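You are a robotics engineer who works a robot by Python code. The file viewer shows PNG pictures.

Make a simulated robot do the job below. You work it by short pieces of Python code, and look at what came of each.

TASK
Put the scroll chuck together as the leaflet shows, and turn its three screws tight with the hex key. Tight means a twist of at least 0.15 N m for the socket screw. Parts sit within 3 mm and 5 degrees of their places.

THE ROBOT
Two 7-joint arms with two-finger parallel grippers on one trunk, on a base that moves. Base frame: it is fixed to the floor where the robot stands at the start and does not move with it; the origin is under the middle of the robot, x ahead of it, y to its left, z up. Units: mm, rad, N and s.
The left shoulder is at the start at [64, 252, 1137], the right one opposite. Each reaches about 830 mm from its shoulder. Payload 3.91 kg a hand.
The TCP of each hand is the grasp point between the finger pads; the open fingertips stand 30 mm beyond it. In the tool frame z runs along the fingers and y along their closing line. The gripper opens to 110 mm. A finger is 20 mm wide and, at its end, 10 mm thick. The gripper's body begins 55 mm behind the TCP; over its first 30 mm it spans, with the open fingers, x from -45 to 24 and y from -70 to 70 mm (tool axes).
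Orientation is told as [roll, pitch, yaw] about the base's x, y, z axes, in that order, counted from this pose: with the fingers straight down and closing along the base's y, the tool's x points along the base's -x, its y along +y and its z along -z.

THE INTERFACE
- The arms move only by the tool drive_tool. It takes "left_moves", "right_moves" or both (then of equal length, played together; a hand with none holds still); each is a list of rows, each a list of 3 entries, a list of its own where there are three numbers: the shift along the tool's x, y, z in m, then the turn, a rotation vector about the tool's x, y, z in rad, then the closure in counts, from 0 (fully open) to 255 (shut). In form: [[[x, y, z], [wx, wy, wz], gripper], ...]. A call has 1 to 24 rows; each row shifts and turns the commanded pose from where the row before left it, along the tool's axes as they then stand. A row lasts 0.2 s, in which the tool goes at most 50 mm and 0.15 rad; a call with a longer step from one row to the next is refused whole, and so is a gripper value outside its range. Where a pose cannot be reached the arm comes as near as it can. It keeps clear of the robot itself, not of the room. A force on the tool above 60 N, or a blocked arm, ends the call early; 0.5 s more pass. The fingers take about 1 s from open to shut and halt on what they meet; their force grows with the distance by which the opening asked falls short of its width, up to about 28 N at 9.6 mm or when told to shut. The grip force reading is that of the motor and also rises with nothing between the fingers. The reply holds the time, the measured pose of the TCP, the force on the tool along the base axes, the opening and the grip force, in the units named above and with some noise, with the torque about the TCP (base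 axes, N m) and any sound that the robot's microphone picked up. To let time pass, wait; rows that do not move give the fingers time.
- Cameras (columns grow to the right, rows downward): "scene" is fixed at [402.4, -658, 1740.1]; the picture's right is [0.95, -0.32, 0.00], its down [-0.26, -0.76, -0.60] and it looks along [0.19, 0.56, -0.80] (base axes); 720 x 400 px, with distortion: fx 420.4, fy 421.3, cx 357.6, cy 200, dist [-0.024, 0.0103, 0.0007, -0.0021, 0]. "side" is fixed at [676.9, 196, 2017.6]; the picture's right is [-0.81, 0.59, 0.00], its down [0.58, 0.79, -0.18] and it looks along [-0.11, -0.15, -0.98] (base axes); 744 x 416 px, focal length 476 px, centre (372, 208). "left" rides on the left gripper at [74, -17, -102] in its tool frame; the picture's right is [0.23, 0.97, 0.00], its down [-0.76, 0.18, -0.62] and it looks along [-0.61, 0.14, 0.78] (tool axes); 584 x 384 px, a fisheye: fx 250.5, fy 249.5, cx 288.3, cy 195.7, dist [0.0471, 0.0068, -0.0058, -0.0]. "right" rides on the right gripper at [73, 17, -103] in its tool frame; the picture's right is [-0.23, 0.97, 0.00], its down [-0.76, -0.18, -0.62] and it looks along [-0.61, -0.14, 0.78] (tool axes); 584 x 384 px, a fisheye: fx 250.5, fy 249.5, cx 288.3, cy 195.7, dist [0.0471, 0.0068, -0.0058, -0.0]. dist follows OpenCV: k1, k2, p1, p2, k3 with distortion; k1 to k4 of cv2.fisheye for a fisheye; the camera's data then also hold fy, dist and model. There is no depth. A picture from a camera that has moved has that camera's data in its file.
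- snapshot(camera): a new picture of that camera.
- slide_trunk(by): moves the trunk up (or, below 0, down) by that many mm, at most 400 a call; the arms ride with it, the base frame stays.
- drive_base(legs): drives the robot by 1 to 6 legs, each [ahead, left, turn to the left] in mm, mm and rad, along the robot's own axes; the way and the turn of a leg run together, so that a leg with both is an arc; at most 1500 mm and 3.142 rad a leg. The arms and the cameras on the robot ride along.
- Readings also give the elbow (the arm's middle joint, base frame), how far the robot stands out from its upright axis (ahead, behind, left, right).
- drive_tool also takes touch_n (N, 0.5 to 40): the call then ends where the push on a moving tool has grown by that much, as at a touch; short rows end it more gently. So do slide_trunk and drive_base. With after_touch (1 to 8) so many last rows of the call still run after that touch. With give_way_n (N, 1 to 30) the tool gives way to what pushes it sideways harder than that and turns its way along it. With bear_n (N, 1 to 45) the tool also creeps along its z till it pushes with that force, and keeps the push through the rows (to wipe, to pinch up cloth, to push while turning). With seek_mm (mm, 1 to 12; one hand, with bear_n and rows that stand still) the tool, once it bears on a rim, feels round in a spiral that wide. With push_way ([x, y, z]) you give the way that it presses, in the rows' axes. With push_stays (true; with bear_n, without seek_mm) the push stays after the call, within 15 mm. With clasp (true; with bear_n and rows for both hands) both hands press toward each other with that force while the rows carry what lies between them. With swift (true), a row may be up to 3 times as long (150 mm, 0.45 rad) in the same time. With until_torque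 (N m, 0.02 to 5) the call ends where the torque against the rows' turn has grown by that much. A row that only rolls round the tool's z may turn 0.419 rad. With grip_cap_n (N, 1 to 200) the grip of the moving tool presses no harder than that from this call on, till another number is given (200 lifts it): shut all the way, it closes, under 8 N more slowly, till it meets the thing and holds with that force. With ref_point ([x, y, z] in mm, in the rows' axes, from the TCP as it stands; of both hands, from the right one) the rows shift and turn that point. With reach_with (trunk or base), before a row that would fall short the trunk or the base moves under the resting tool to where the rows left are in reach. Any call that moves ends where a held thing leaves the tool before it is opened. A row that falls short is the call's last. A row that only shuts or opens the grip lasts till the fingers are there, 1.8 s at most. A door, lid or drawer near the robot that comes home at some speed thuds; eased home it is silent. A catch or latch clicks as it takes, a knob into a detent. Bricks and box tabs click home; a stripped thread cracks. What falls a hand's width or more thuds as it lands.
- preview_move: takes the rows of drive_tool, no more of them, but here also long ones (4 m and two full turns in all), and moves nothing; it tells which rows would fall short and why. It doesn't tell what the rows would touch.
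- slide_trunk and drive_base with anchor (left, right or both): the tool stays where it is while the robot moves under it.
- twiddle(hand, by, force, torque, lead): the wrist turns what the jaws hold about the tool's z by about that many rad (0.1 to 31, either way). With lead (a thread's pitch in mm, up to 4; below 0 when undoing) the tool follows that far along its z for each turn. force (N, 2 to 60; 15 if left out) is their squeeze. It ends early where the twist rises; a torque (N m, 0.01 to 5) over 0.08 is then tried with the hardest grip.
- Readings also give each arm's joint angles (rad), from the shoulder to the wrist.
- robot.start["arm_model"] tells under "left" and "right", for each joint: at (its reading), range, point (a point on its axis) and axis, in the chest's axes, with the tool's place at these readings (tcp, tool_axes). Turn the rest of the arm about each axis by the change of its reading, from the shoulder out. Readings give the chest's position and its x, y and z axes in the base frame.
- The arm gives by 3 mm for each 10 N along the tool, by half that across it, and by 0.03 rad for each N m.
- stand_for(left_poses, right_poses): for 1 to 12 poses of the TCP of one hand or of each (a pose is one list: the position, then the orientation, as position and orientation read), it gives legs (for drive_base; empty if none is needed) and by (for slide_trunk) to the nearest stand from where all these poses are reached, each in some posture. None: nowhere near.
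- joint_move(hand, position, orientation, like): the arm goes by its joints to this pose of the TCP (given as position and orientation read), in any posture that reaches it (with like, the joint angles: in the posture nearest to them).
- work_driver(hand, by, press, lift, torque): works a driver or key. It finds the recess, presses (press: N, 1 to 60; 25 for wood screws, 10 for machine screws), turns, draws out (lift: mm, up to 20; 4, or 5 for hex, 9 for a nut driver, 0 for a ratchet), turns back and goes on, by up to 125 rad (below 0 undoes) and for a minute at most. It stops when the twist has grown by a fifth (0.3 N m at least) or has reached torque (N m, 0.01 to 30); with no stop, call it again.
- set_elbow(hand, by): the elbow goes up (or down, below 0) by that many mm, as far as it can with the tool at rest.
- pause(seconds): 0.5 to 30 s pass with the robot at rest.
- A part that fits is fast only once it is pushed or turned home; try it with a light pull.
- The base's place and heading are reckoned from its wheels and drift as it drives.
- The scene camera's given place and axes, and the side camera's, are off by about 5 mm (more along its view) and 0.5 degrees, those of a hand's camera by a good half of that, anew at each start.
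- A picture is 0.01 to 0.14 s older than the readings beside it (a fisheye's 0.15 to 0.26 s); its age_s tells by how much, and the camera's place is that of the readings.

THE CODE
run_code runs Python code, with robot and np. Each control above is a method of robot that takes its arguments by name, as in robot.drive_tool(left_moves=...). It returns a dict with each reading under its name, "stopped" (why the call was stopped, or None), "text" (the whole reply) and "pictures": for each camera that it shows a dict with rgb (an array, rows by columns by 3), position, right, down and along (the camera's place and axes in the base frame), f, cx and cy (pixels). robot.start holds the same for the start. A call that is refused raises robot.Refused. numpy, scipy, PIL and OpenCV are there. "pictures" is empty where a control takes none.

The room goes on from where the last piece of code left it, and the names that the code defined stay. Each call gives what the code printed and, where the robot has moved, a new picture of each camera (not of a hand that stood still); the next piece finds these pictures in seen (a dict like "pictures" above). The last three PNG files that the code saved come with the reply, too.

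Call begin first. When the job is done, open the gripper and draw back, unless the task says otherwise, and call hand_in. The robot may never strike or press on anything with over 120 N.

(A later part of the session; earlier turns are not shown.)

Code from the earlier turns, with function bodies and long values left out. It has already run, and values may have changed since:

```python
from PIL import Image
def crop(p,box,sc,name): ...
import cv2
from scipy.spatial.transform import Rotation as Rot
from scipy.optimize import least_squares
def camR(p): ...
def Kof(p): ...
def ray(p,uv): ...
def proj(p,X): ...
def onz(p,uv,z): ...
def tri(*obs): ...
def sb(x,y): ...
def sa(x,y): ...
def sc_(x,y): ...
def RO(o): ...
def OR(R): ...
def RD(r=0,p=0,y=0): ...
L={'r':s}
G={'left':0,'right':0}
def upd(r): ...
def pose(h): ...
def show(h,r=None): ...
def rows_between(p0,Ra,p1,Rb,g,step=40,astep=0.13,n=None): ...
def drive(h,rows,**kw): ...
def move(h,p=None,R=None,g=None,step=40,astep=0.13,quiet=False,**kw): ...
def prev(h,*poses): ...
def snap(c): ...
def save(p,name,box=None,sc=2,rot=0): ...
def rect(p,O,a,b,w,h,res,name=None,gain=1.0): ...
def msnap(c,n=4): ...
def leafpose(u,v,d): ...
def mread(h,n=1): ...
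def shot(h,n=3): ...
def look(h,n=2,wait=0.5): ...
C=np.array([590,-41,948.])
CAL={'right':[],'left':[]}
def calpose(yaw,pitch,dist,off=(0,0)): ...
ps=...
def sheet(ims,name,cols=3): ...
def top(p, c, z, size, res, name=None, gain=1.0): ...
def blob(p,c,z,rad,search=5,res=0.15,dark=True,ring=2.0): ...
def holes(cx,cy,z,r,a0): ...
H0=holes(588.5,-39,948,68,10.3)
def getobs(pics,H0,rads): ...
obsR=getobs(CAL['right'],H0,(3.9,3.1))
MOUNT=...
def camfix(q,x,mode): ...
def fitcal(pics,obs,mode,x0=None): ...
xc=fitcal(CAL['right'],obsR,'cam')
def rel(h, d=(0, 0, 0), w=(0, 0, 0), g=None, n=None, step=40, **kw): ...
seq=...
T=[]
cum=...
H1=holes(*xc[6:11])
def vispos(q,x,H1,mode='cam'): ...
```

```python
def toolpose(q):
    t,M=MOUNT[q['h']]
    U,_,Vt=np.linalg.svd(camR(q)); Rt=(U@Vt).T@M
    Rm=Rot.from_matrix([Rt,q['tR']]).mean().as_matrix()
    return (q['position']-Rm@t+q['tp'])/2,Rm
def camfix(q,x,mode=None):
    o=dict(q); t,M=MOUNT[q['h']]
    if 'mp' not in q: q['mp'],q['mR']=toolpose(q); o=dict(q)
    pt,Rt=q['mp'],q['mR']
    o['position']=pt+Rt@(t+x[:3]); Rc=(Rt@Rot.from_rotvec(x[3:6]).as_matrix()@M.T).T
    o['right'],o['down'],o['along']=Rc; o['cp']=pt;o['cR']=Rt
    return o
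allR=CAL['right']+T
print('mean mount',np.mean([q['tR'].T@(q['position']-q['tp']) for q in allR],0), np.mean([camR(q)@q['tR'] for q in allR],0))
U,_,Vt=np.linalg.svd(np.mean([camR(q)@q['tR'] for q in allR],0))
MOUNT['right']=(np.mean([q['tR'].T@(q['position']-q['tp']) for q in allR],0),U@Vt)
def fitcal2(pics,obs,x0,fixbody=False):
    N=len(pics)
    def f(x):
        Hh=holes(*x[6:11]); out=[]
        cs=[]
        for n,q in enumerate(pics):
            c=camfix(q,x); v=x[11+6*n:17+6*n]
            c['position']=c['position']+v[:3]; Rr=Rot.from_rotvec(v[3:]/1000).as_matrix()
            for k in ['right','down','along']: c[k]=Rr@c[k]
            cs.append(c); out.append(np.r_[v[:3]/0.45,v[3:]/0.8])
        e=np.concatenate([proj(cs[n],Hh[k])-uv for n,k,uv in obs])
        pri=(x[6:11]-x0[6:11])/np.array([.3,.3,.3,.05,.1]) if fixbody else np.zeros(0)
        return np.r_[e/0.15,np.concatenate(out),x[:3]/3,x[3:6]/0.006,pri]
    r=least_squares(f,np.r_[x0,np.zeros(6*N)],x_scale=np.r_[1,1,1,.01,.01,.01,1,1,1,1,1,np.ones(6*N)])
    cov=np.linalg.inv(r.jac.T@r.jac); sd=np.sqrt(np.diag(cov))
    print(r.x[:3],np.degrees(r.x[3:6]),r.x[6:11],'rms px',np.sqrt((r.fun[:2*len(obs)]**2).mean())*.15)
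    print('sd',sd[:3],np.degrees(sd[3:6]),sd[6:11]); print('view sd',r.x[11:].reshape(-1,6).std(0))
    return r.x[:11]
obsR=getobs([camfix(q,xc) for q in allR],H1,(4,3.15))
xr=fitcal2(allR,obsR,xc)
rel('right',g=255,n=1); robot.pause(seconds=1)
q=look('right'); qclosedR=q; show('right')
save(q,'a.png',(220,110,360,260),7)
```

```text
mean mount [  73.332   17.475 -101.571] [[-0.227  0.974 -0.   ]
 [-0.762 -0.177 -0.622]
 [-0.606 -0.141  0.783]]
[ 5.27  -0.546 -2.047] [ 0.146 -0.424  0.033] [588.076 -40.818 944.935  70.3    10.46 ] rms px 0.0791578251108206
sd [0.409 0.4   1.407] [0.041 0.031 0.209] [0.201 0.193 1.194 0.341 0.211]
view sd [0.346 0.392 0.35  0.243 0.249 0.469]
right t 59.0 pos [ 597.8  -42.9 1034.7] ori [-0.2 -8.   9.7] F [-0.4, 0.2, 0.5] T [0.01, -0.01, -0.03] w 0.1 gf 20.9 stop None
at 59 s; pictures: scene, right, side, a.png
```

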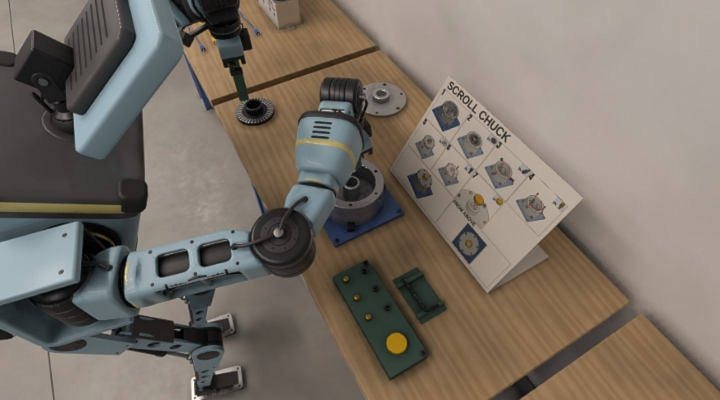

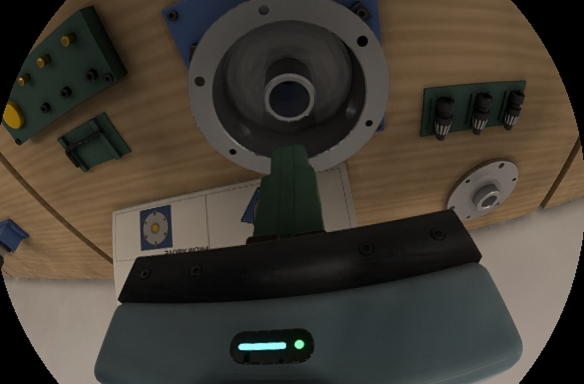

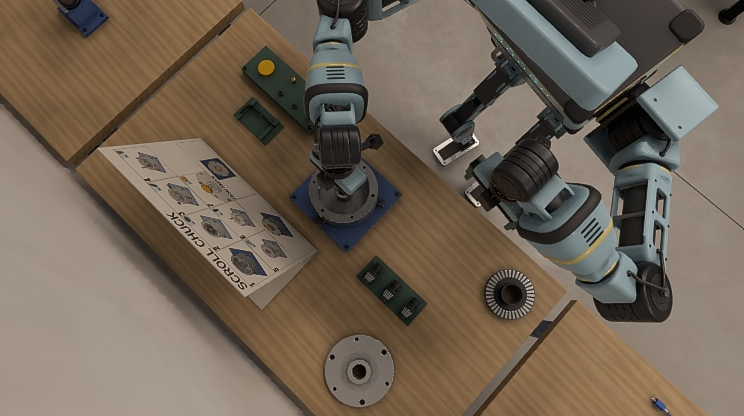

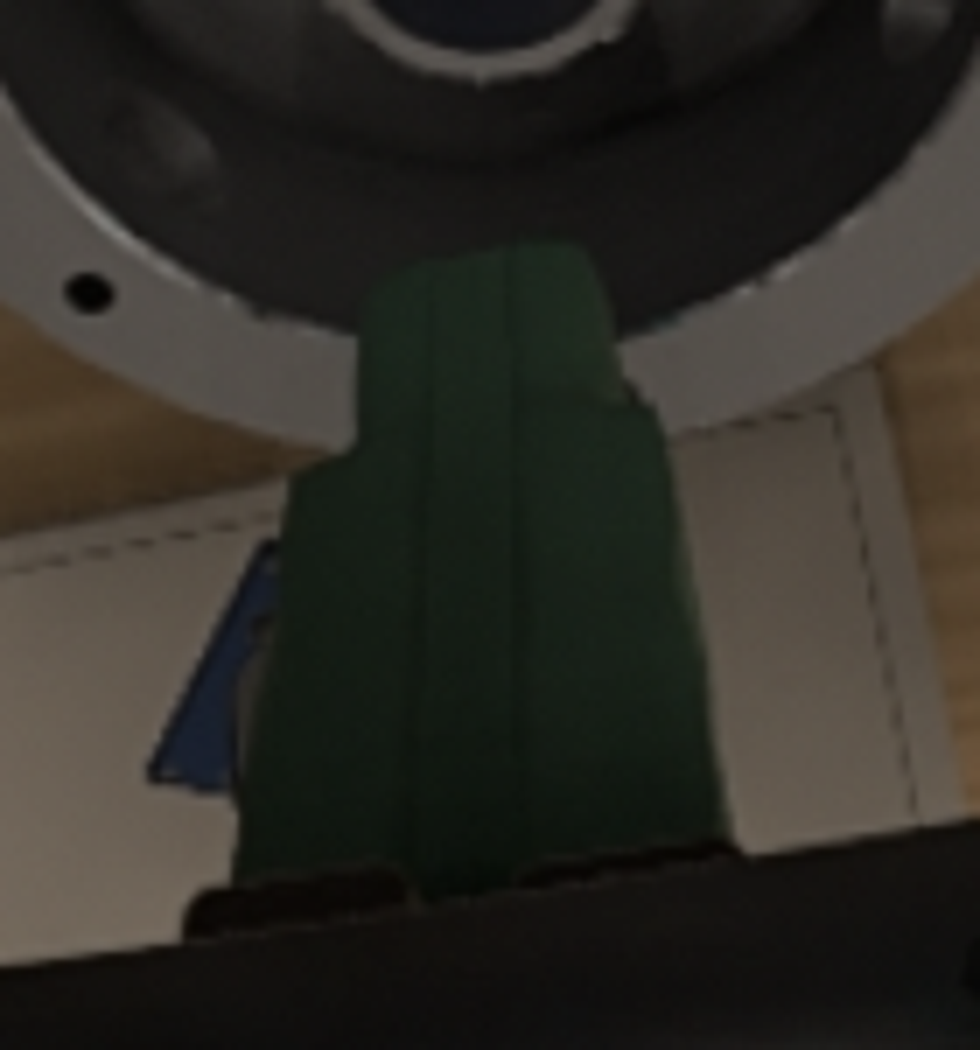

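```python
XC={'right':xr[:6].copy(),'left':np.zeros(6)}
def cf(q): return camfix(q,XC[q['h']])
def tproj(q,pts):
    c=cf(q); return proj(c,c['cp']+np.array(pts,float).reshape(-1,3)@c['cR'].T)
print(tproj(qclosedR,[[10,0,30],[10,10,30],[10,-10,30],[10,0,0],[10,0,-30]]))
c=camfix(qclosedR,np.zeros(6)); print(proj(c,c['cp']+c['cR']@[10,0,30]))
# touch rim at angle 160 deg (between holes)
a=np.radians(160); P=np.array([588.1+70*np.cos(a),-40.8+70*np.sin(a),0])
move('right',P+[0,0,1000],RD(0,0,-20))
move('right',P+[0,0,985],RD(0,0,-20))
r=rel('right',(0,0,-16),n=24,touch_n=3); show('right'); print(r['text'][:200])
q=look('right'); print(cf(q)['cp'],L['r']['right_mean force'])
save(q,'a.png',(180,60,400,260),5)
```

```text
[[286.972 147.386]
 [303.348 144.086]
 [270.87  150.75 ]
 [286.664 175.422]
 [286.232 216.952]]
[283.709 143.42 ]
right t 60.4 pos [520.6 -14.3 999.9] ori [ -0.1  -0.1 -19.9] F [-1.1, 0.5, 0.0] T [0.01, -0.02, 0.05] w 0.1 gf 21.2 stop None
right t 61.0 pos [522.1 -17.4 985.1] ori [ -0.1   0.1 -19.8] F [-0.4, 0.9, 0.4] T [0.01, 0.01, 0.02] w 0.1 gf 20.5 stop None
right t 64.3 pos [523.6 -17.9 979. ] ori [ -0.1   0.1 -19.8] F [0.5, -0.1, 0.3] T [0.0, 0.01, 0.05] w 0.1 gf 20.6 stop stopped in row 14 (right hand): the force on the tool changed by as much as was asked; the commanded pose now lies on the row's line, as far along as the tool got
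time_s: 64.3
left_position: [392.5, 183.2, 1157.8]
left_orientation: [0.001, 0.0, 0.002]
left_wrist_force: [0.2, -0.2, 1.0]
left_torque: [-0.01, 0.05, -0.02]
left_gripper_width: 110.2
left_grip_force:
[523.509 -17.623 979.067] [-0.09, -0.42, 0.31]
at 65 s; pictures: scene, right, side, a.png
```

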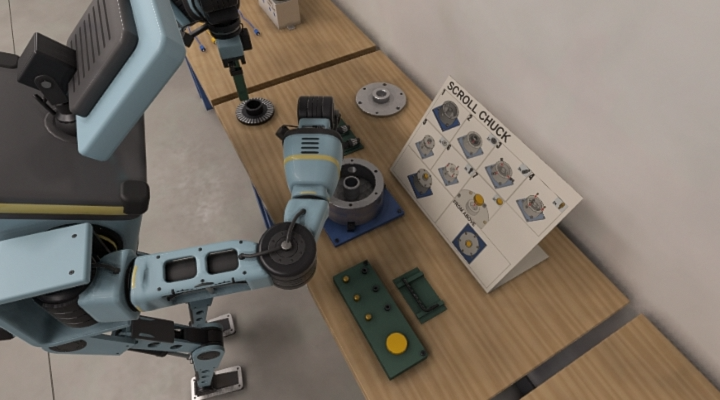

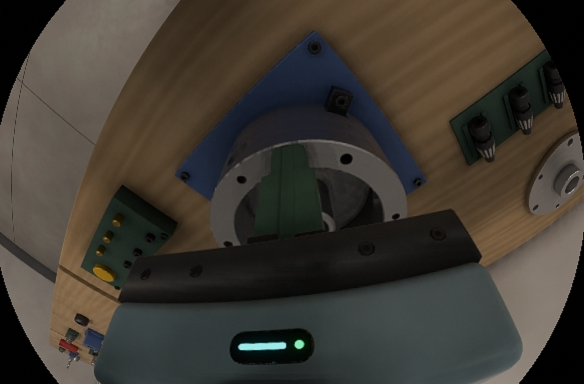

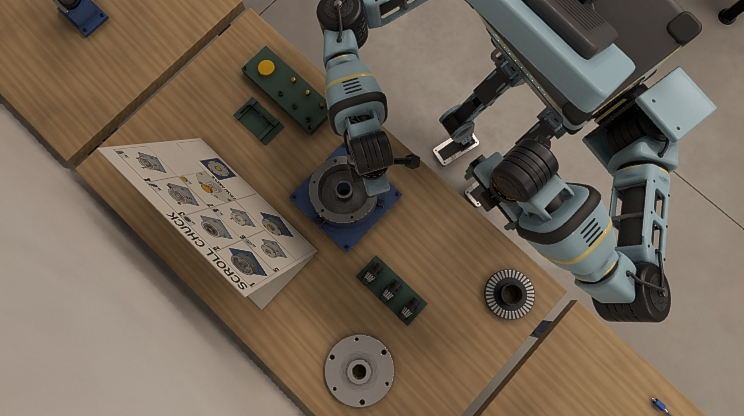

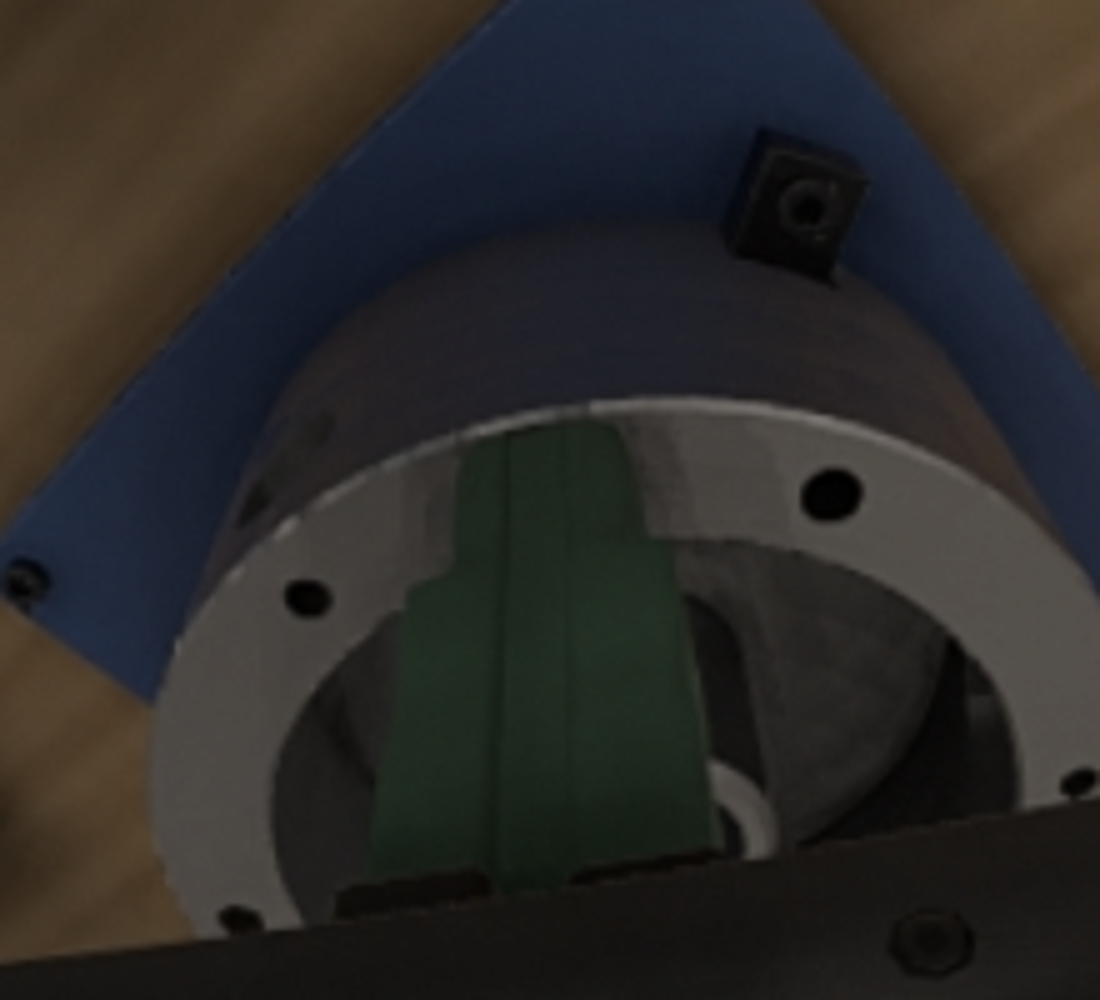

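```python
def mf(h): return np.array(L['r'][h+'_mean force'])
TT=[]
for i in range(6):
    rel('right',(0,0,-0.5),n=1); q=look('right',wait=1.0); c=cf(q); TT.append(q)
    v,e,cp=vispos(q,XC['right'],holes(*xr[6:11]))
    print(c['cp'],v,round(e,2),mf('right'))
    if mf('right')[2]>6: break
rel('right',(0,0,30)); show('right')
```

```text
[523.114 -17.442 978.632] [523.626 -17.091 977.604] 0.01 [ 1.8  -0.27  2.6 ]
[523.119 -17.359 978.652] [523.53  -17.118 977.587] 0.02 [ 0.58 -0.38  2.55]
[523.126 -17.404 978.654] [523.529 -17.127 977.587] 0.02 [ 0.52 -0.49  4.87]
[523.131 -17.397 978.655] [523.535 -17.13  977.569] 0.02 [ 0.66 -0.4   6.44]
right t 71.0 pos [ 522.4  -16.2 1005.1] ori [ -0.1   0.1 -19.7] F [0.5, 0.2, 0.2] T [0.0, -0.05, 0.0] w 0.1 gf 21.0 stop None
at 71 s; pictures: scene, right, side
```

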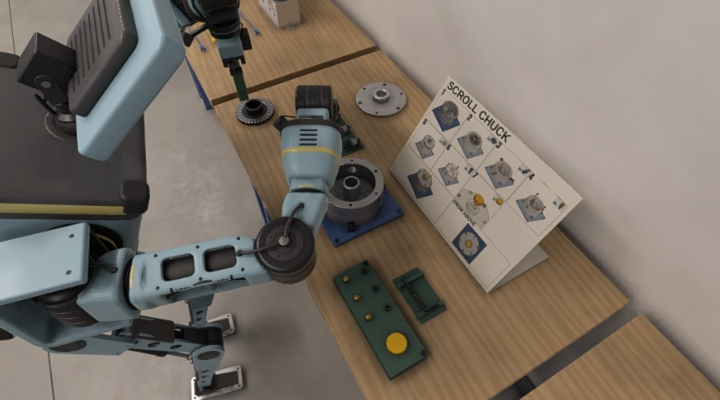

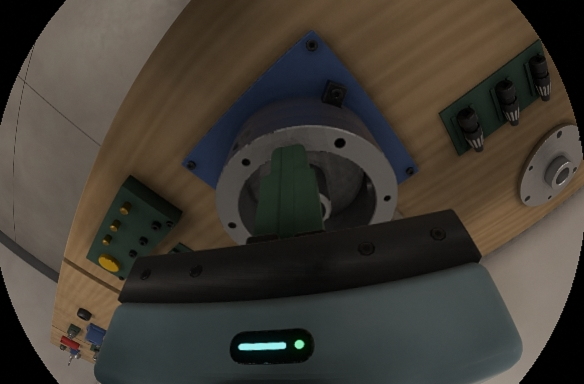

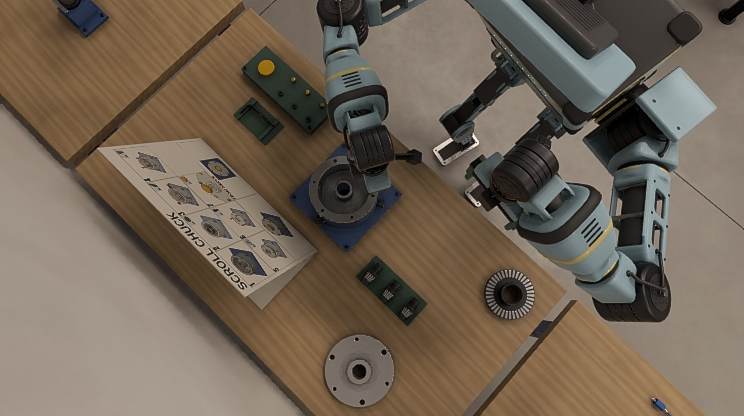

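```python
def fitcal3(pics,obs,x0,sig):
    N=len(pics)
    def f(x):
        Hh=holes(*x[6:11]); out=[]; cs=[]
        for n,q in enumerate(pics):
            c=camfix(q,x); v=x[11+6*n:17+6*n]
            c['position']=c['position']+v[:3]; Rr=Rot.from_rotvec(v[3:]/1000).as_matrix()
            for k in ['right','down','along']: c[k]=Rr@c[k]
            cs.append(c); out.append(np.r_[v[:3]/0.45,v[3:]/0.8])
        e=np.concatenate([proj(cs[n],Hh[k])-uv for n,k,uv in obs])
        return np.r_[e/0.12,np.concatenate(out),x[:3]/4,x[3:6]/0.006,(x[6:11]-x0[6:11])/np.array(sig)]
    r=least_squares(f,np.r_[x0,np.zeros(6*N)],x_scale=np.r_[1,1,1,.01,.01,.01,1,1,1,1,1,np.ones(6*N)])
    cov=np.linalg.inv(r.jac.T@r.jac); sd=np.sqrt(np.diag(cov))
    print(r.x[:3],np.degrees(r.x[3:6]),r.x[6:11],'rms px',np.sqrt((r.fun[:2*len(obs)]**2).mean())*.12)
    print('sd',sd[:3],np.degrees(sd[3:6]),sd[6:11]); print('view sd',r.x[11:].reshape(-1,6).std(0))
    return r.x[:11]
x0=xr.copy(); x0[8]=948.0
xr2=fitcal3(allR,obsR,x0,[10,10,.2,10,10])
XC['right']=xr2[:6].copy(); BODY=xr2[6:11].copy(); HB=holes(*BODY)
print(tproj(qclosedR,[[10,0,30]])); print(vispos(TT[1],XC['right'],HB))
move('right',[530,-200,1020],RD(0,0,10),g=0)
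V={}
move('right',[545,-310,975],RD(0,0,10)); V['t1']=look('right',3)
move('right',[510,-310,950],RD(0,-30,10)); V['t2']=look('right',3)
move('right',[640,-340,965],RD(0,0,10)); V['k1']=look('right',3)
top(cf(V['t1']),(545,-335),895,240,0.2,'a.png',1.6)
save(V['t2'],'b.png',(120,20,460,240),4,180)
top(cf(V['k1']),(650,-340),880,130,0.13,'c.png',2)
```

```text
[ 5.029 -0.474 -4.924] [ 0.146 -0.423  0.028] [587.901 -40.751 947.924  70.264  10.465] rms px 0.07673536581288316
sd [0.381 0.378 0.963] [0.036 0.025 0.196] [0.19  0.19  0.197 0.339 0.197]
view sd [0.376 0.404 0.367 0.272 0.276 0.562]
[286.781 144.879]
(array([523.179, -17.089, 977.619]), np.float64(0.024833701493514087), array([523.119, -17.359, 978.652]))
right t 72.5 pos [ 530.6 -201.5 1023.2] ori [ 0.2 -0.2 10. ] F [-0.1, 1.1, -0.2] T [0.01, 0.01, -0.01] w 109.5 gf 0.1 stop None
right t 73.6 pos [ 544.1 -308.3  974.9] ori [ 0.1 -0.2  9.9] F [-0.7, 0.2, 0.0] T [-0.04, -0.04, 0.0] w 109.5 gf 0.1 stop None
right t 75.5 pos [ 510.1 -312.3  946.2] ori [  0.1 -29.8   9.8] F [0.3, -0.3, -0.3] T [-0.02, 0.02, 0.0] w 109.5 gf 0.0 stop None
right t 77.4 pos [ 638.  -338.6  966.4] ori [-0.2 -0.2 10. ] F [0.2, 0.3, 0.7] T [0.0, -0.01, -0.02] w 109.5 gf 0.1 stop None
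at 78 s; pictures: scene, right, side, a.png, b.png, c.png
```

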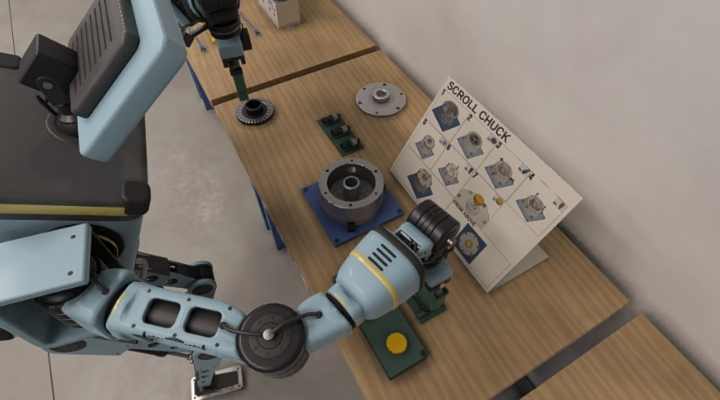

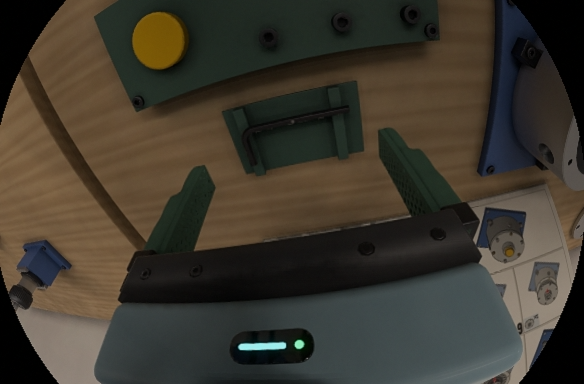

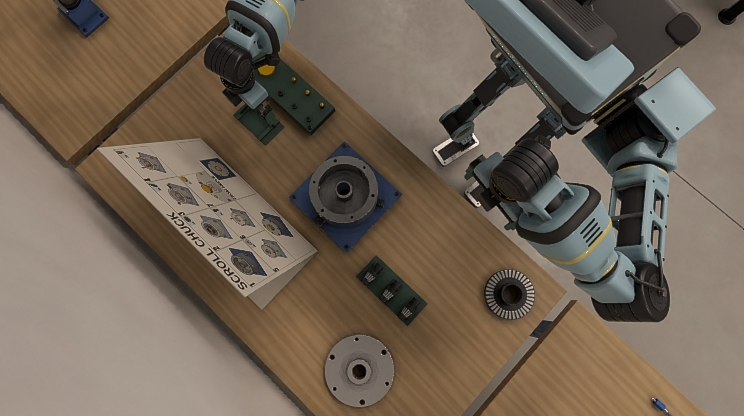

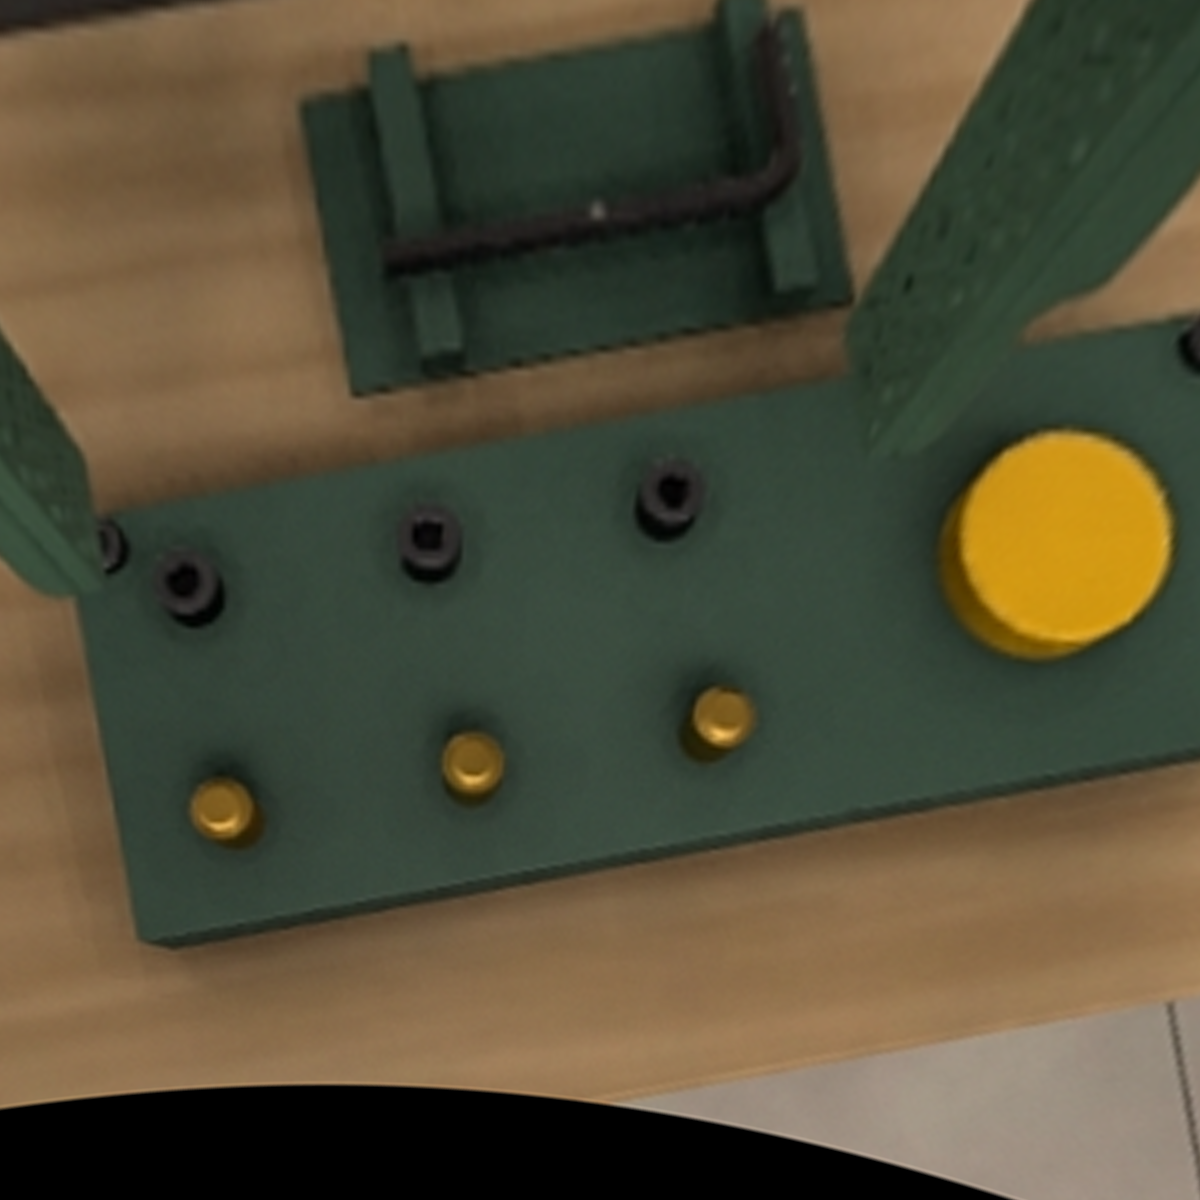

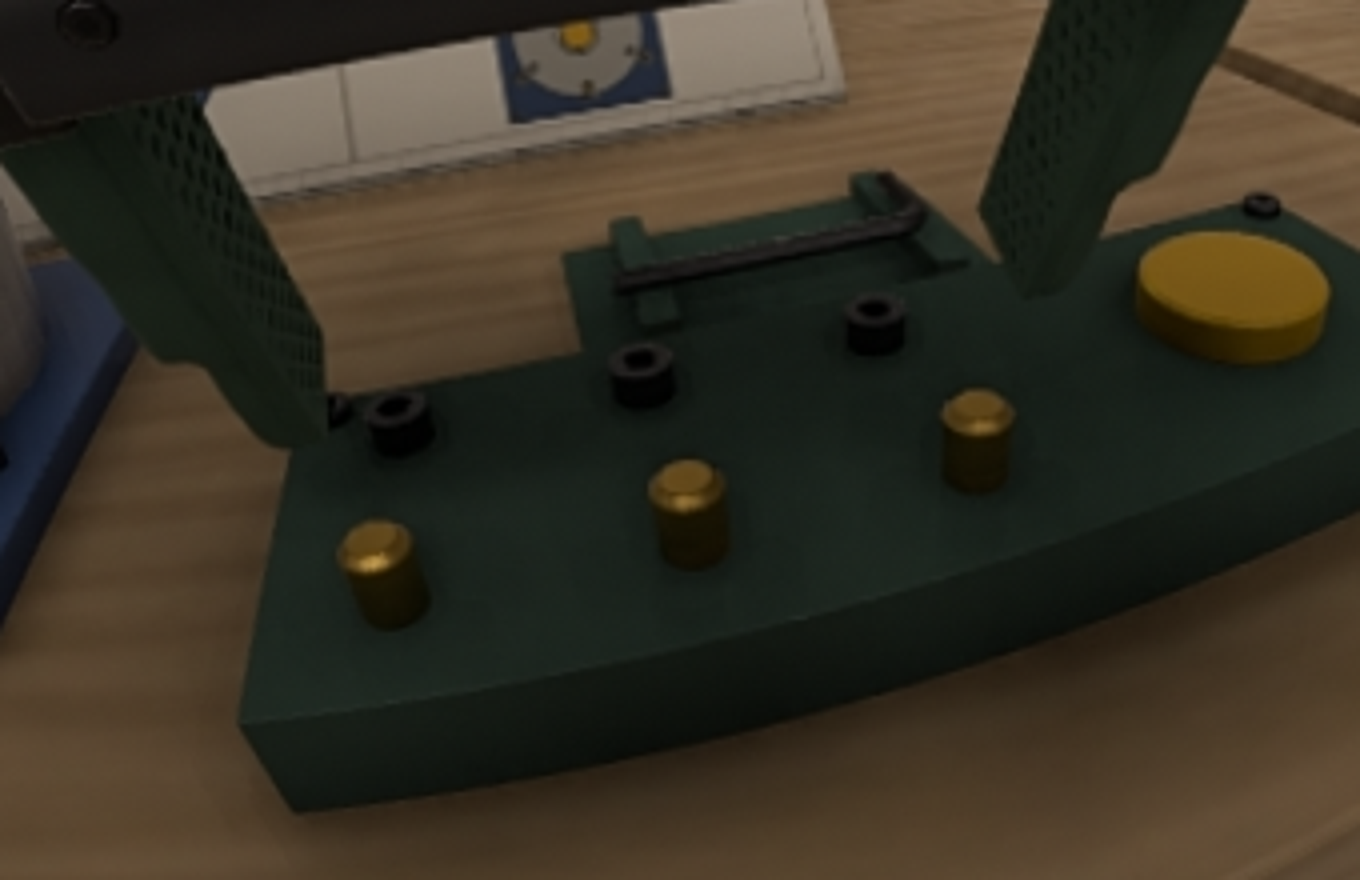

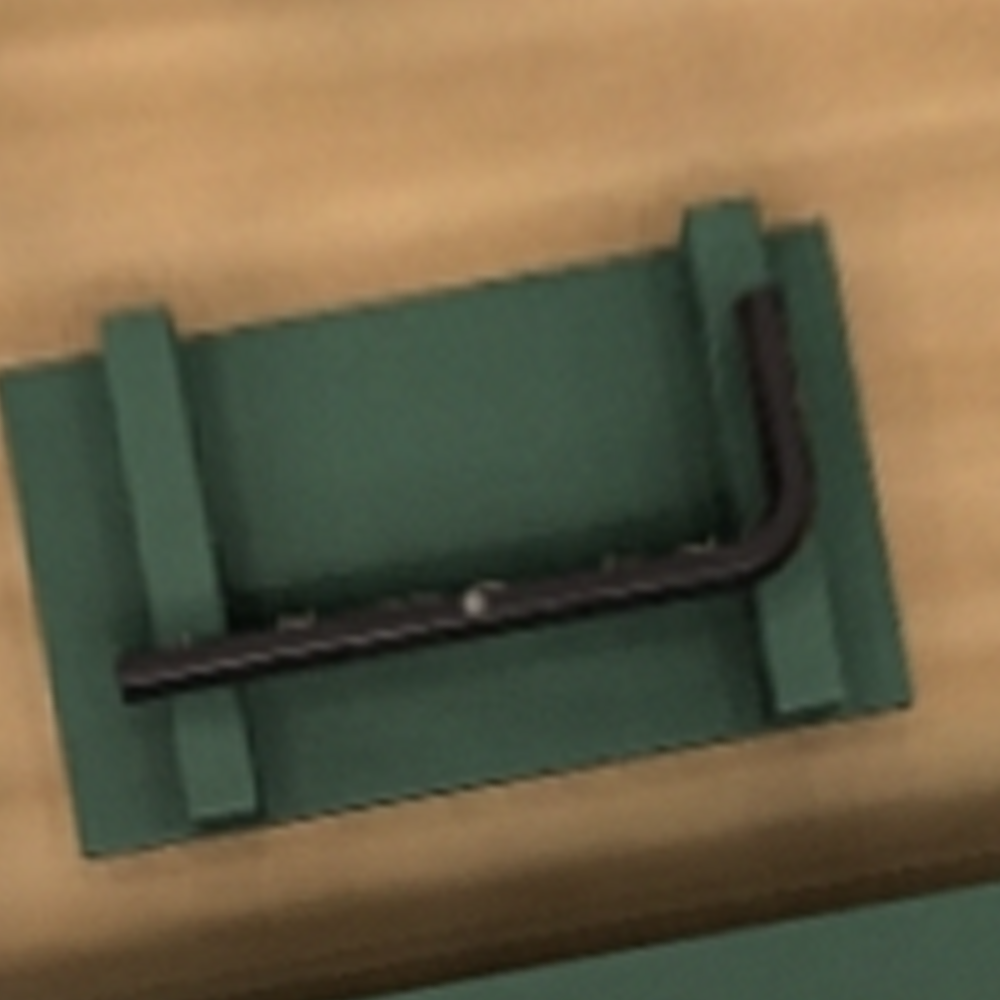

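```python
def tp2px(c,cen,z,size,res,x,y): return proj(c,[cen[0]+size/2-y*res,cen[1]+size/2-x*res,z])
def cr2px(box,sc,x,y,rot=0):
    W=(box[2]-box[0])*sc;H=(box[3]-box[1])*sc
    if rot==180: x,y=W-x,H-y
    return np.array([box[0]+x/sc-.5,box[1]+y/sc-.5])
c1,c2,c3=cf(V['t1']),cf(V['t2']),cf(V['k1'])
A=lambda x,y: (c1,tp2px(c1,(545,-335),895,240,0.2,x,y))
B=lambda x,y: (c2,cr2px((120,20,460,240),4,x,y,180))
K_=lambda x,y: (c3,tp2px(c3,(650,-340),880,130,0.13,x,y))
for n,o in [('pin1',[A(221,806),B(376,540)]),('pin2',[A(473,761),B(687,477)]),('pin3',[A(724,714),B(979,405)]),('s1',[A(185,581),B(396,406)]),('s2',[A(429,535),B(641,359)]),('s3',[A(674,490),B(875,309)]),('cap',[A(1066,536),B(1233,277)]),('traycorner',[A(139,938),B(240,720)]),('traybot',[A(171,948),B(294,811)]),
  ('keytip',[A(386,259),B(616,283),K_(119,679)]),('keyshort',[A(770,22),B(880,176),K_(757,290)]),('rib',[A(371,54),B(611,222),K_(103,316)]),('restcorner',[A(301,102),B(563,255),K_(0,373)])]:
    print(n,*tri(*o))
move('right',[560,-250,1030],RD(0,-10,10))
move('right',[430,-100,1000],RD(0,-35,10))
move('right',[455,-65,945],RD(0,-45,10.5)); V['h1']=look('right',3)
def radial(c,ang,r,name=None,w=60,z0=955,h=60,res=0.1,gain=2):
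    a=np.radians(ang); n=np.array([np.cos(a),np.sin(a),0]); t=np.array([-np.sin(a),np.cos(a),0])
    O=np.array([BODY[0],BODY[1],z0])+n*r-t*w/2
    return rect(c,O,t,np.array([0,0,-1.]),w,h,res,name,gain)
radial(cf(V['h1']),190.465,79,'a.png',w=100,h=100)
```

```text
pin1 [ 503.026 -260.091  898.569] [array([-0.,  0.]), array([ 0., -0.])]
pin2 [ 511.596 -309.39   899.471] [array([ 0.1, -0. ]), array([-0.2,  0. ])]
pin3 [ 520.867 -358.575  899.207] [array([-0.,  0.]), array([ 0., -0.])]
s1 [ 549.889 -251.259  892.597] [array([ 0.1, -0. ]), array([-0.1,  0. ])]
s2 [ 559.317 -300.618  892.374] [array([ 0.1, -0. ]), array([-0.2,  0. ])]
s3 [ 568.58  -350.183  892.128] [array([ 0.3, -0. ]), array([-0.3,  0.1])]
cap [ 558.844 -428.958  893.023] [array([ 0.5, -0. ]), array([-0.5,  0.2])]
traycorner [ 478.214 -239.159  884.184] [array([ 0.1, -0. ]), array([-0.1,  0. ])]
traybot [ 477.789 -238.91   859.95 ] [array([-0.2,  0.1]), array([ 0.2, -0. ])]
keytip [ 628.98  -290.084  874.376] [array([ 0.7, -0.6]), array([0.2, 0.5]), array([-1.1,  0.3])]
keyshort [ 681.174 -374.641  874.456] [array([ 0.9, -0.7]), array([-0.8,  0.5]), array([-0.1,  0.4])]
rib [ 680.258 -286.314  869.37 ] [array([ 0.6, -0.1]), array([-0.2,  0.2]), array([-0.5, -0. ])]
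restcorner [ 677.314 -269.385  860.97 ] [array([ 0.3, -0.2]), array([-0.1,  0.2]), array([-0.3,  0.1])]
right t 79.1 pos [ 558.8 -250.  1032.6] ori [  0.  -10.2   9.9] F [-0.2, -0.3, 0.1] T [0.02, 0.0, 0.0] w 109.5 gf 0.0 stop None
right t 80.8 pos [ 431.8 -102.   998.5] ori [  0.1 -34.8   9.9] F [0.2, 0.9, 0.1] T [0.0, -0.02, -0.01] w 109.5 gf 0.1 stop None
right t 81.6 pos [456.  -63.7 944.6] ori [  0.2 -44.9  10.5] F [0.2, 0.4, 0.1] T [0.01, 0.0, 0.0] w 109.5 gf 0.0 stop None
at 82 s; pictures: scene, right, side, a.png
```

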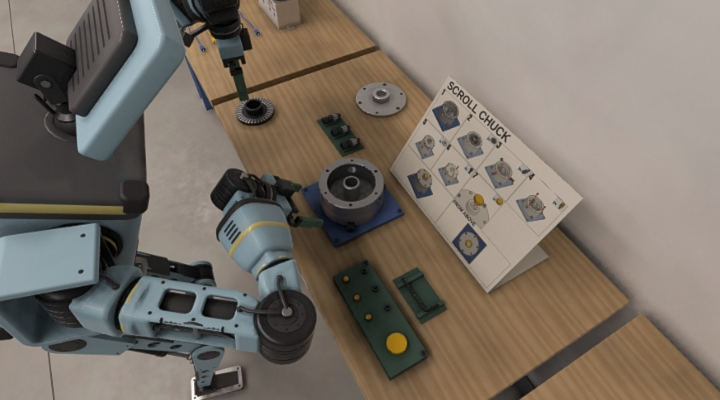

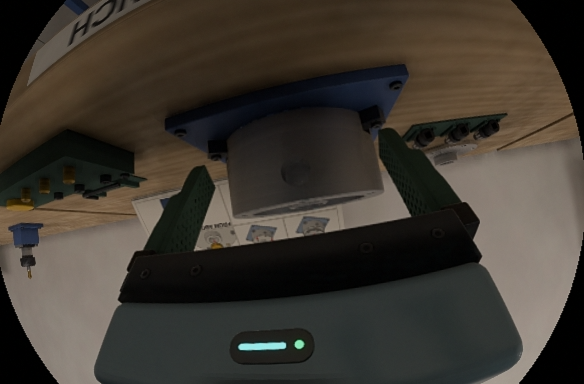

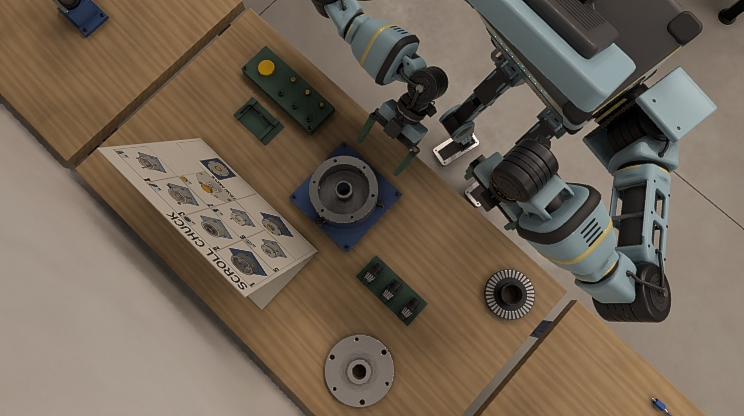

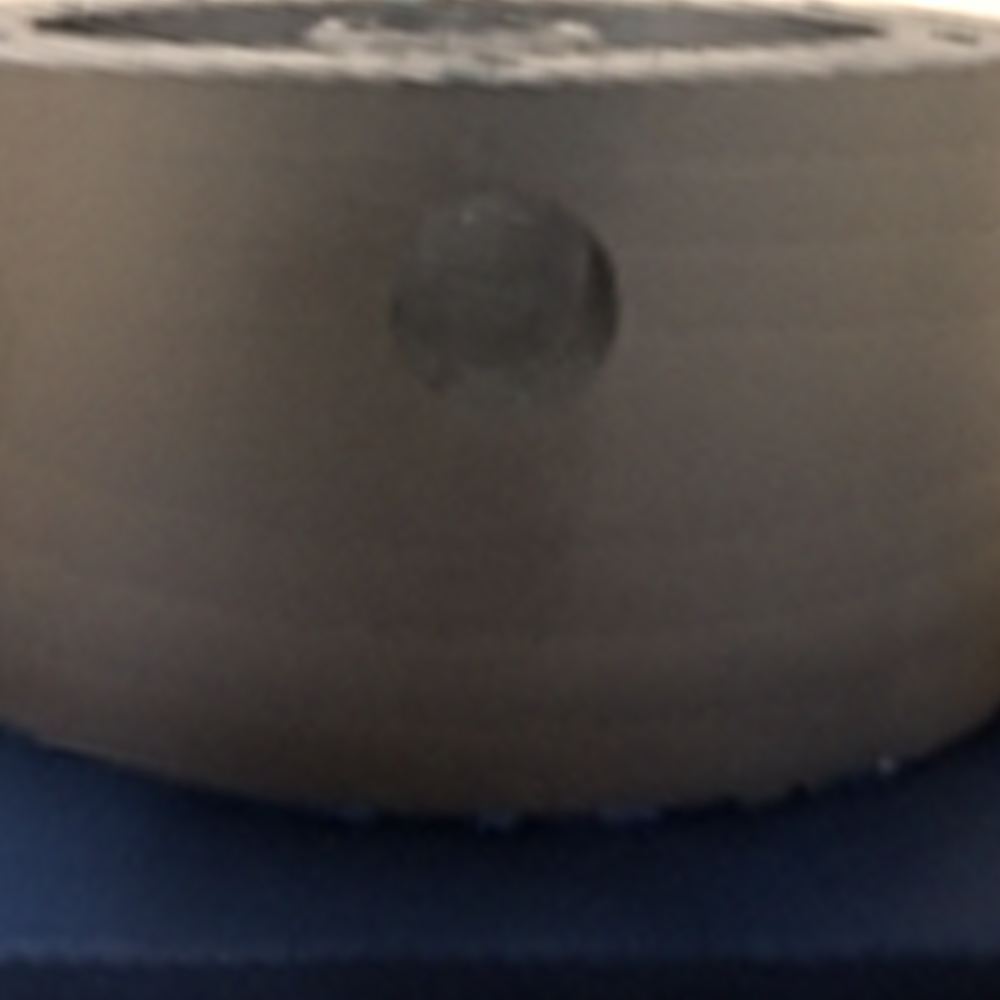

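```python
move('right',[430,-120,1040],RD(0,-25,10))
move('right',[470,-400,1080],RD(0,-10,10))
def calposeL(yaw,pitch,dist,off=(0,0)):
    R=RD(0,pitch,yaw)
    d=R@np.array([-0.32,0.07,0.95]); d/=np.linalg.norm(d)
    cam=C+np.array([off[0],off[1],0])-d*dist
    return cam-R@np.array([73,-17,-103]),R
psL=[calposeL(0,0,250),calposeL(0,0,195),calposeL(0,-30,195),calposeL(-45,-10,190),calposeL(-85,0,190),calposeL(-120,0,210),calposeL(-60,0,250),calposeL(-10,-10,200,(0,40)),calposeL(-10,-10,200,(0,-40)),calposeL(35,-10,190),calposeL(70,0,200),calposeL(10,0,190)]
prev('left',([500,120,1120],RD()),*psL[:7])
```

```text
right t 83.2 pos [ 428.6 -119.  1042. ] ori [ -0.3 -25.   10.1] F [0.8, -0.4, -0.2] T [0.0, 0.03, 0.0] w 109.5 gf 0.1 stop None
right t 85.2 pos [ 469.8 -402.  1079.1] ori [  0.3 -10.   10.3] F [0.4, -0.1, -0.5] T [0.03, 0.0, -0.01] w 109.5 gf 0.0 stop None
left hand would fall short: row 6, 7, 8 (row 6: joint 7 at its end (1 is at the shoulder); short by 13.0 mm and 0.593 rad; another posture of the arm reaches the last pose; with reach_with the robot looks for a place from which the rows are in reach)
at 85 s; pictures: scene, right, side
```

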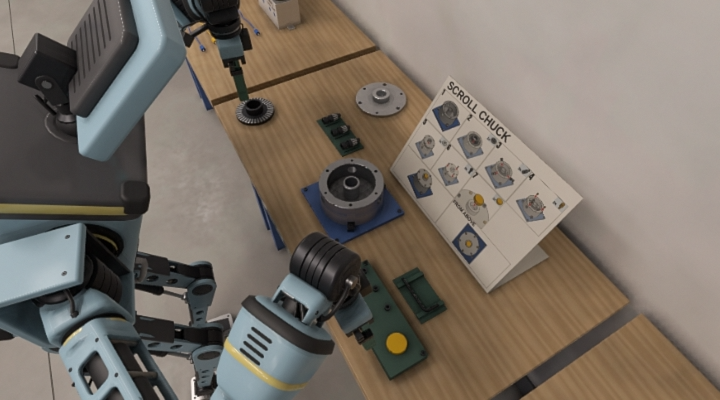

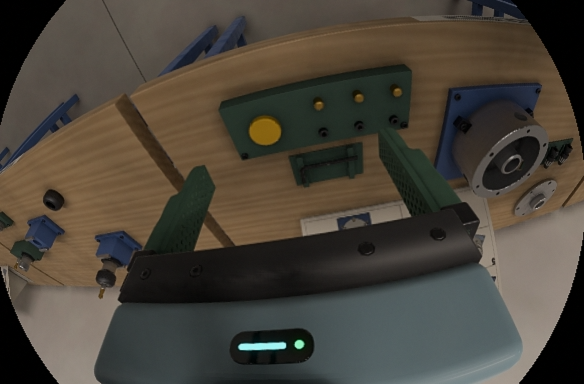

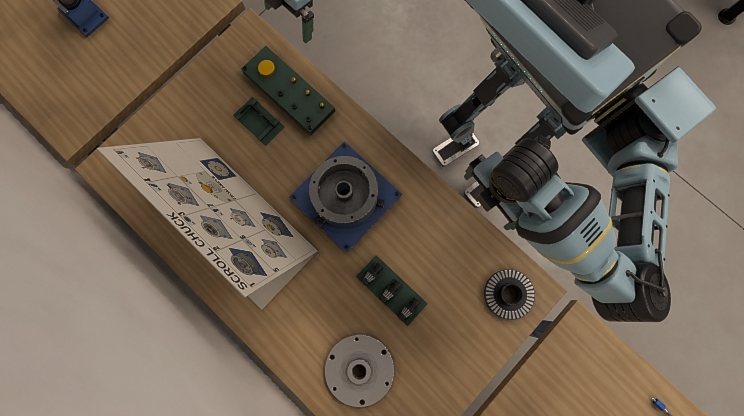

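```python
psL=[calposeL(0,0,250),calposeL(0,0,195),calposeL(0,-30,195),calposeL(-45,-10,190),calposeL(-10,-10,200,(0,40)),calposeL(-10,-10,200,(0,-30)),calposeL(35,-10,190),calposeL(70,0,200),calposeL(120,0,200),calposeL(60,0,250),calposeL(10,0,190)]
r=prev('left',([500,120,1120],RD()),*psL[:8])
if 'every row' in r['text']:
    move('left',[500,120,1120],RD())
    for a,b in psL:
        r=move('left',a,b)
        if r['stopped']: break
        q=look('left'); CAL['left'].append(q); print('    ',q['j'])
```

```text
every row is in reach
left t 86.5 pos [ 498.7  119.2 1120.4] ori [0.1 0.2 0. ] F [0.5, 1.1, -0.6] T [0.02, 0.02, -0.03] w 110.2 gf 0.1 stop None
left t 88.0 pos [ 583.1  -41.3 1081. ] ori [ 0.1  0.2 -0.1] F [0.0, 1.3, -0.2] T [0.0, 0.01, -0.02] w 110.2 gf 0.0 stop None
     [2.278, -0.108, -1.559, 0.819, -1.388, 1.723, -2.197]
left t 89.2 pos [ 603.1  -37.7 1030. ] ori [-0.1 -0.1 -0.1] F [-0.1, -0.4, 0.3] T [0.01, 0.0, -0.03] w 110.2 gf 0.0 stop None
     [2.194, -0.122, -1.595, 0.766, -1.431, 1.651, -2.248]
left t 91.0 pos [ 560.6  -34.9 1024.8] ori [ -0.4 -30.1   0.3] F [-0.3, 0.5, 0.5] T [0.0, 0.0, -0.01] w 110.2 gf 0.1 stop None
     [2.29, 0.12, -1.73, 1.564, -1.838, 1.381, -1.648]
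left t 93.3 pos [ 592.8  -40.1 1026.4] ori [ -0.4  -9.8 -45.3] F [-0.2, -0.5, -0.4] T [0.03, 0.0, 0.03] w 110.2 gf 0.0 stop None
     [2.196, 0.044, -1.595, 1.098, -1.463, 1.461, -2.871]
left t 95.2 pos [ 583.5    2.7 1033.7] ori [ 0.1 -9.9 -9.6] F [0.0, -0.4, -0.5] T [0.02, 0.0, -0.06] w 110.2 gf 0.1 stop None
     [2.248, 0.145, -1.648, 1.265, -1.496, 1.494, -2.194]
left t 96.5 pos [ 584.9  -67.4 1034.9] ori [  0.5 -10.4 -10.3] F [0.0, 0.3, 0.0] T [0.0, -0.04, -0.04] w 110.2 gf 0.0 stop None
     [2.238, -0.073, -1.639, 1.031, -1.503, 1.503, -2.217]
left t 98.7 pos [ 586.5  -37.9 1025.3] ori [ 0.  -9.8 35.4] F [-1.1, 0.2, 0.1] T [0.0, -0.01, 0.02] w 110.2 gf 0.0 stop None
     [2.274, -0.072, -1.728, 1.014, -1.45, 1.571, -1.461]
left t 100.5 pos [ 589.7  -30.4 1034.6] ori [ 0.2  0.2 69.9] F [-0.1, -0.5, 0.3] T [-0.01, -0.02, 0.02] w 110.2 gf 0.0 stop None
     [2.248, -0.065, -1.672, 0.883, -1.33, 1.616, -0.983]
left t 102.7 pos [ 583.6  -34.2 1032.2] ori [  0.1  -0.1 120.3] F [0.2, -0.9, 0.5] T [-0.01, 0.01, 0.0] w 110.2 gf 0.0 stop None
     [2.267, -0.063, -1.709, 0.92, -1.297, 1.593, -0.073]
left t 105.4 pos [ 585.6  -47.3 1083.5] ori [ 0.   0.1 59.9] F [0.2, 0.7, -0.8] T [-0.01, 0.01, 0.01] w 110.2 gf 0.0 stop None
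     [2.309, -0.143, -1.609, 0.757, -1.33, 1.712, -1.18]
left t 107.8 pos [ 600.4  -34.9 1024. ] ori [-0.2 -0.2  9.5] F [-0.1, 0.1, -0.9] T [0.02, -0.02, 0.01] w 110.2 gf 0.0 stop None
     [2.222, -0.105, -1.67, 0.801, -1.36, 1.609, -2.072]
at 108 s; pictures: scene, left, side
```

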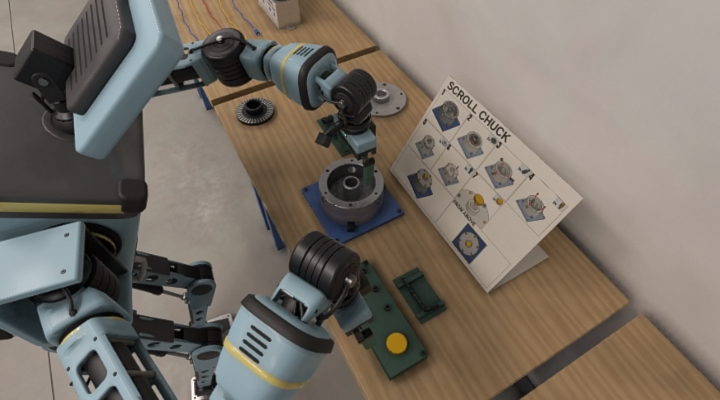

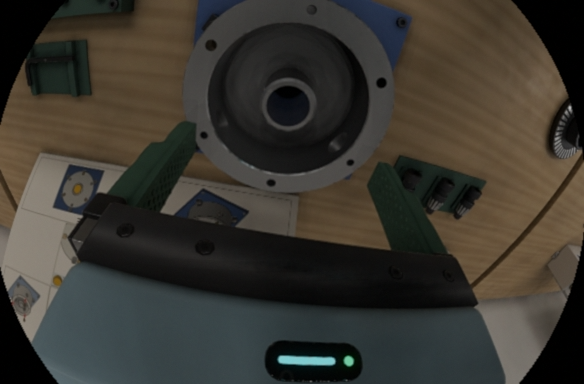

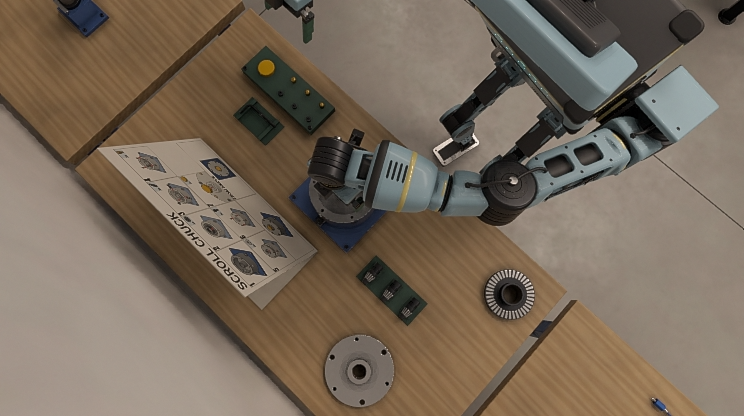

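```python
allL=CAL['left']
U,_,Vt=np.linalg.svd(np.mean([camR(q)@q['tR'] for q in allL],0))
MOUNT['left']=(np.mean([q['tR'].T@(q['position']-q['tp']) for q in allL],0),U@Vt); print(MOUNT['left'])
obsL=getobs([camfix(q,np.zeros(6)) for q in allL],HB,(4,3.15)); print(len(obsL))
xl=fitcal3(allL,obsL,np.r_[np.zeros(6),BODY],[10,10,.3,.1,10])
obsL=getobs([camfix(q,xl) for q in allL],holes(*xl[6:]),(4,3.15)); print(len(obsL))
xl=fitcal3(allL,obsL,np.r_[xl[:6],BODY],[10,10,.3,.1,10])
XC['left']=xl[:6].copy()
rel('left',g=255,n=1); q=look('left'); qclosedL=q; print(tproj(q,[[10,0,30]]))
save(q,'a.png',(220,110,360,260),6)
move('left',[630,150,1030],RD(0,0,10),g=0)
move('left',[635,208,960],RD(0,0,10)); V['p1']=look('left',3)
top(cf(V['p1']),(635,208),878,170,0.15,'b.png',2.2)
move('left',[600,204,935],RD(0,-35,10)); V['p2']=look('left',3)
save(V['p2'],'c.png',(120,20,460,240),4,180)
```

```text
(array([  73.277,  -16.579, -102.453]), array([[ 0.227,  0.974,  0.   ],
       [-0.762,  0.178, -0.623],
       [-0.607,  0.141,  0.782]]))
65
[-1.769  0.004  0.901] [-0.13  -0.077 -0.271] [588.05  -40.568 947.987  70.229  10.712] rms px 0.06557598265418553
sd [0.257 0.357 0.415] [0.045 0.038 0.158] [0.211 0.215 0.287 0.097 0.158]
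view sd [0.311 0.379 0.577 0.23  0.26  0.586]
65
[-1.769  0.005  0.898] [-0.129 -0.076 -0.274] [588.048 -40.569 947.986  70.229  10.714] rms px 0.06473193180184166
sd [0.257 0.357 0.415] [0.045 0.038 0.158] [0.211 0.215 0.287 0.097 0.158]
view sd [0.311 0.378 0.575 0.23  0.26  0.58 ]
[291.164 139.752]
left t 111.4 pos [ 630.5  150.1 1026.2] ori [-0.1  0.3  9.7] F [-0.5, 0.2, -0.3] T [-0.01, -0.01, 0.03] w 110.3 gf 0.1 stop None
left t 112.4 pos [633.3 207.5 963.5] ori [ 0.4 -0.5 10.1] F [-0.8, 0.8, 0.1] T [0.01, 0.02, 0.01] w 110.3 gf 0.0 stop None
left t 114.2 pos [602.1 205.6 937. ] ori [  0.1 -34.9  10.4] F [-0.1, -1.2, 0.6] T [0.01, 0.01, -0.05] w 110.3 gf 0.0 stop None
at 115 s; pictures: scene, left, side, a.png, b.png, c.png
```

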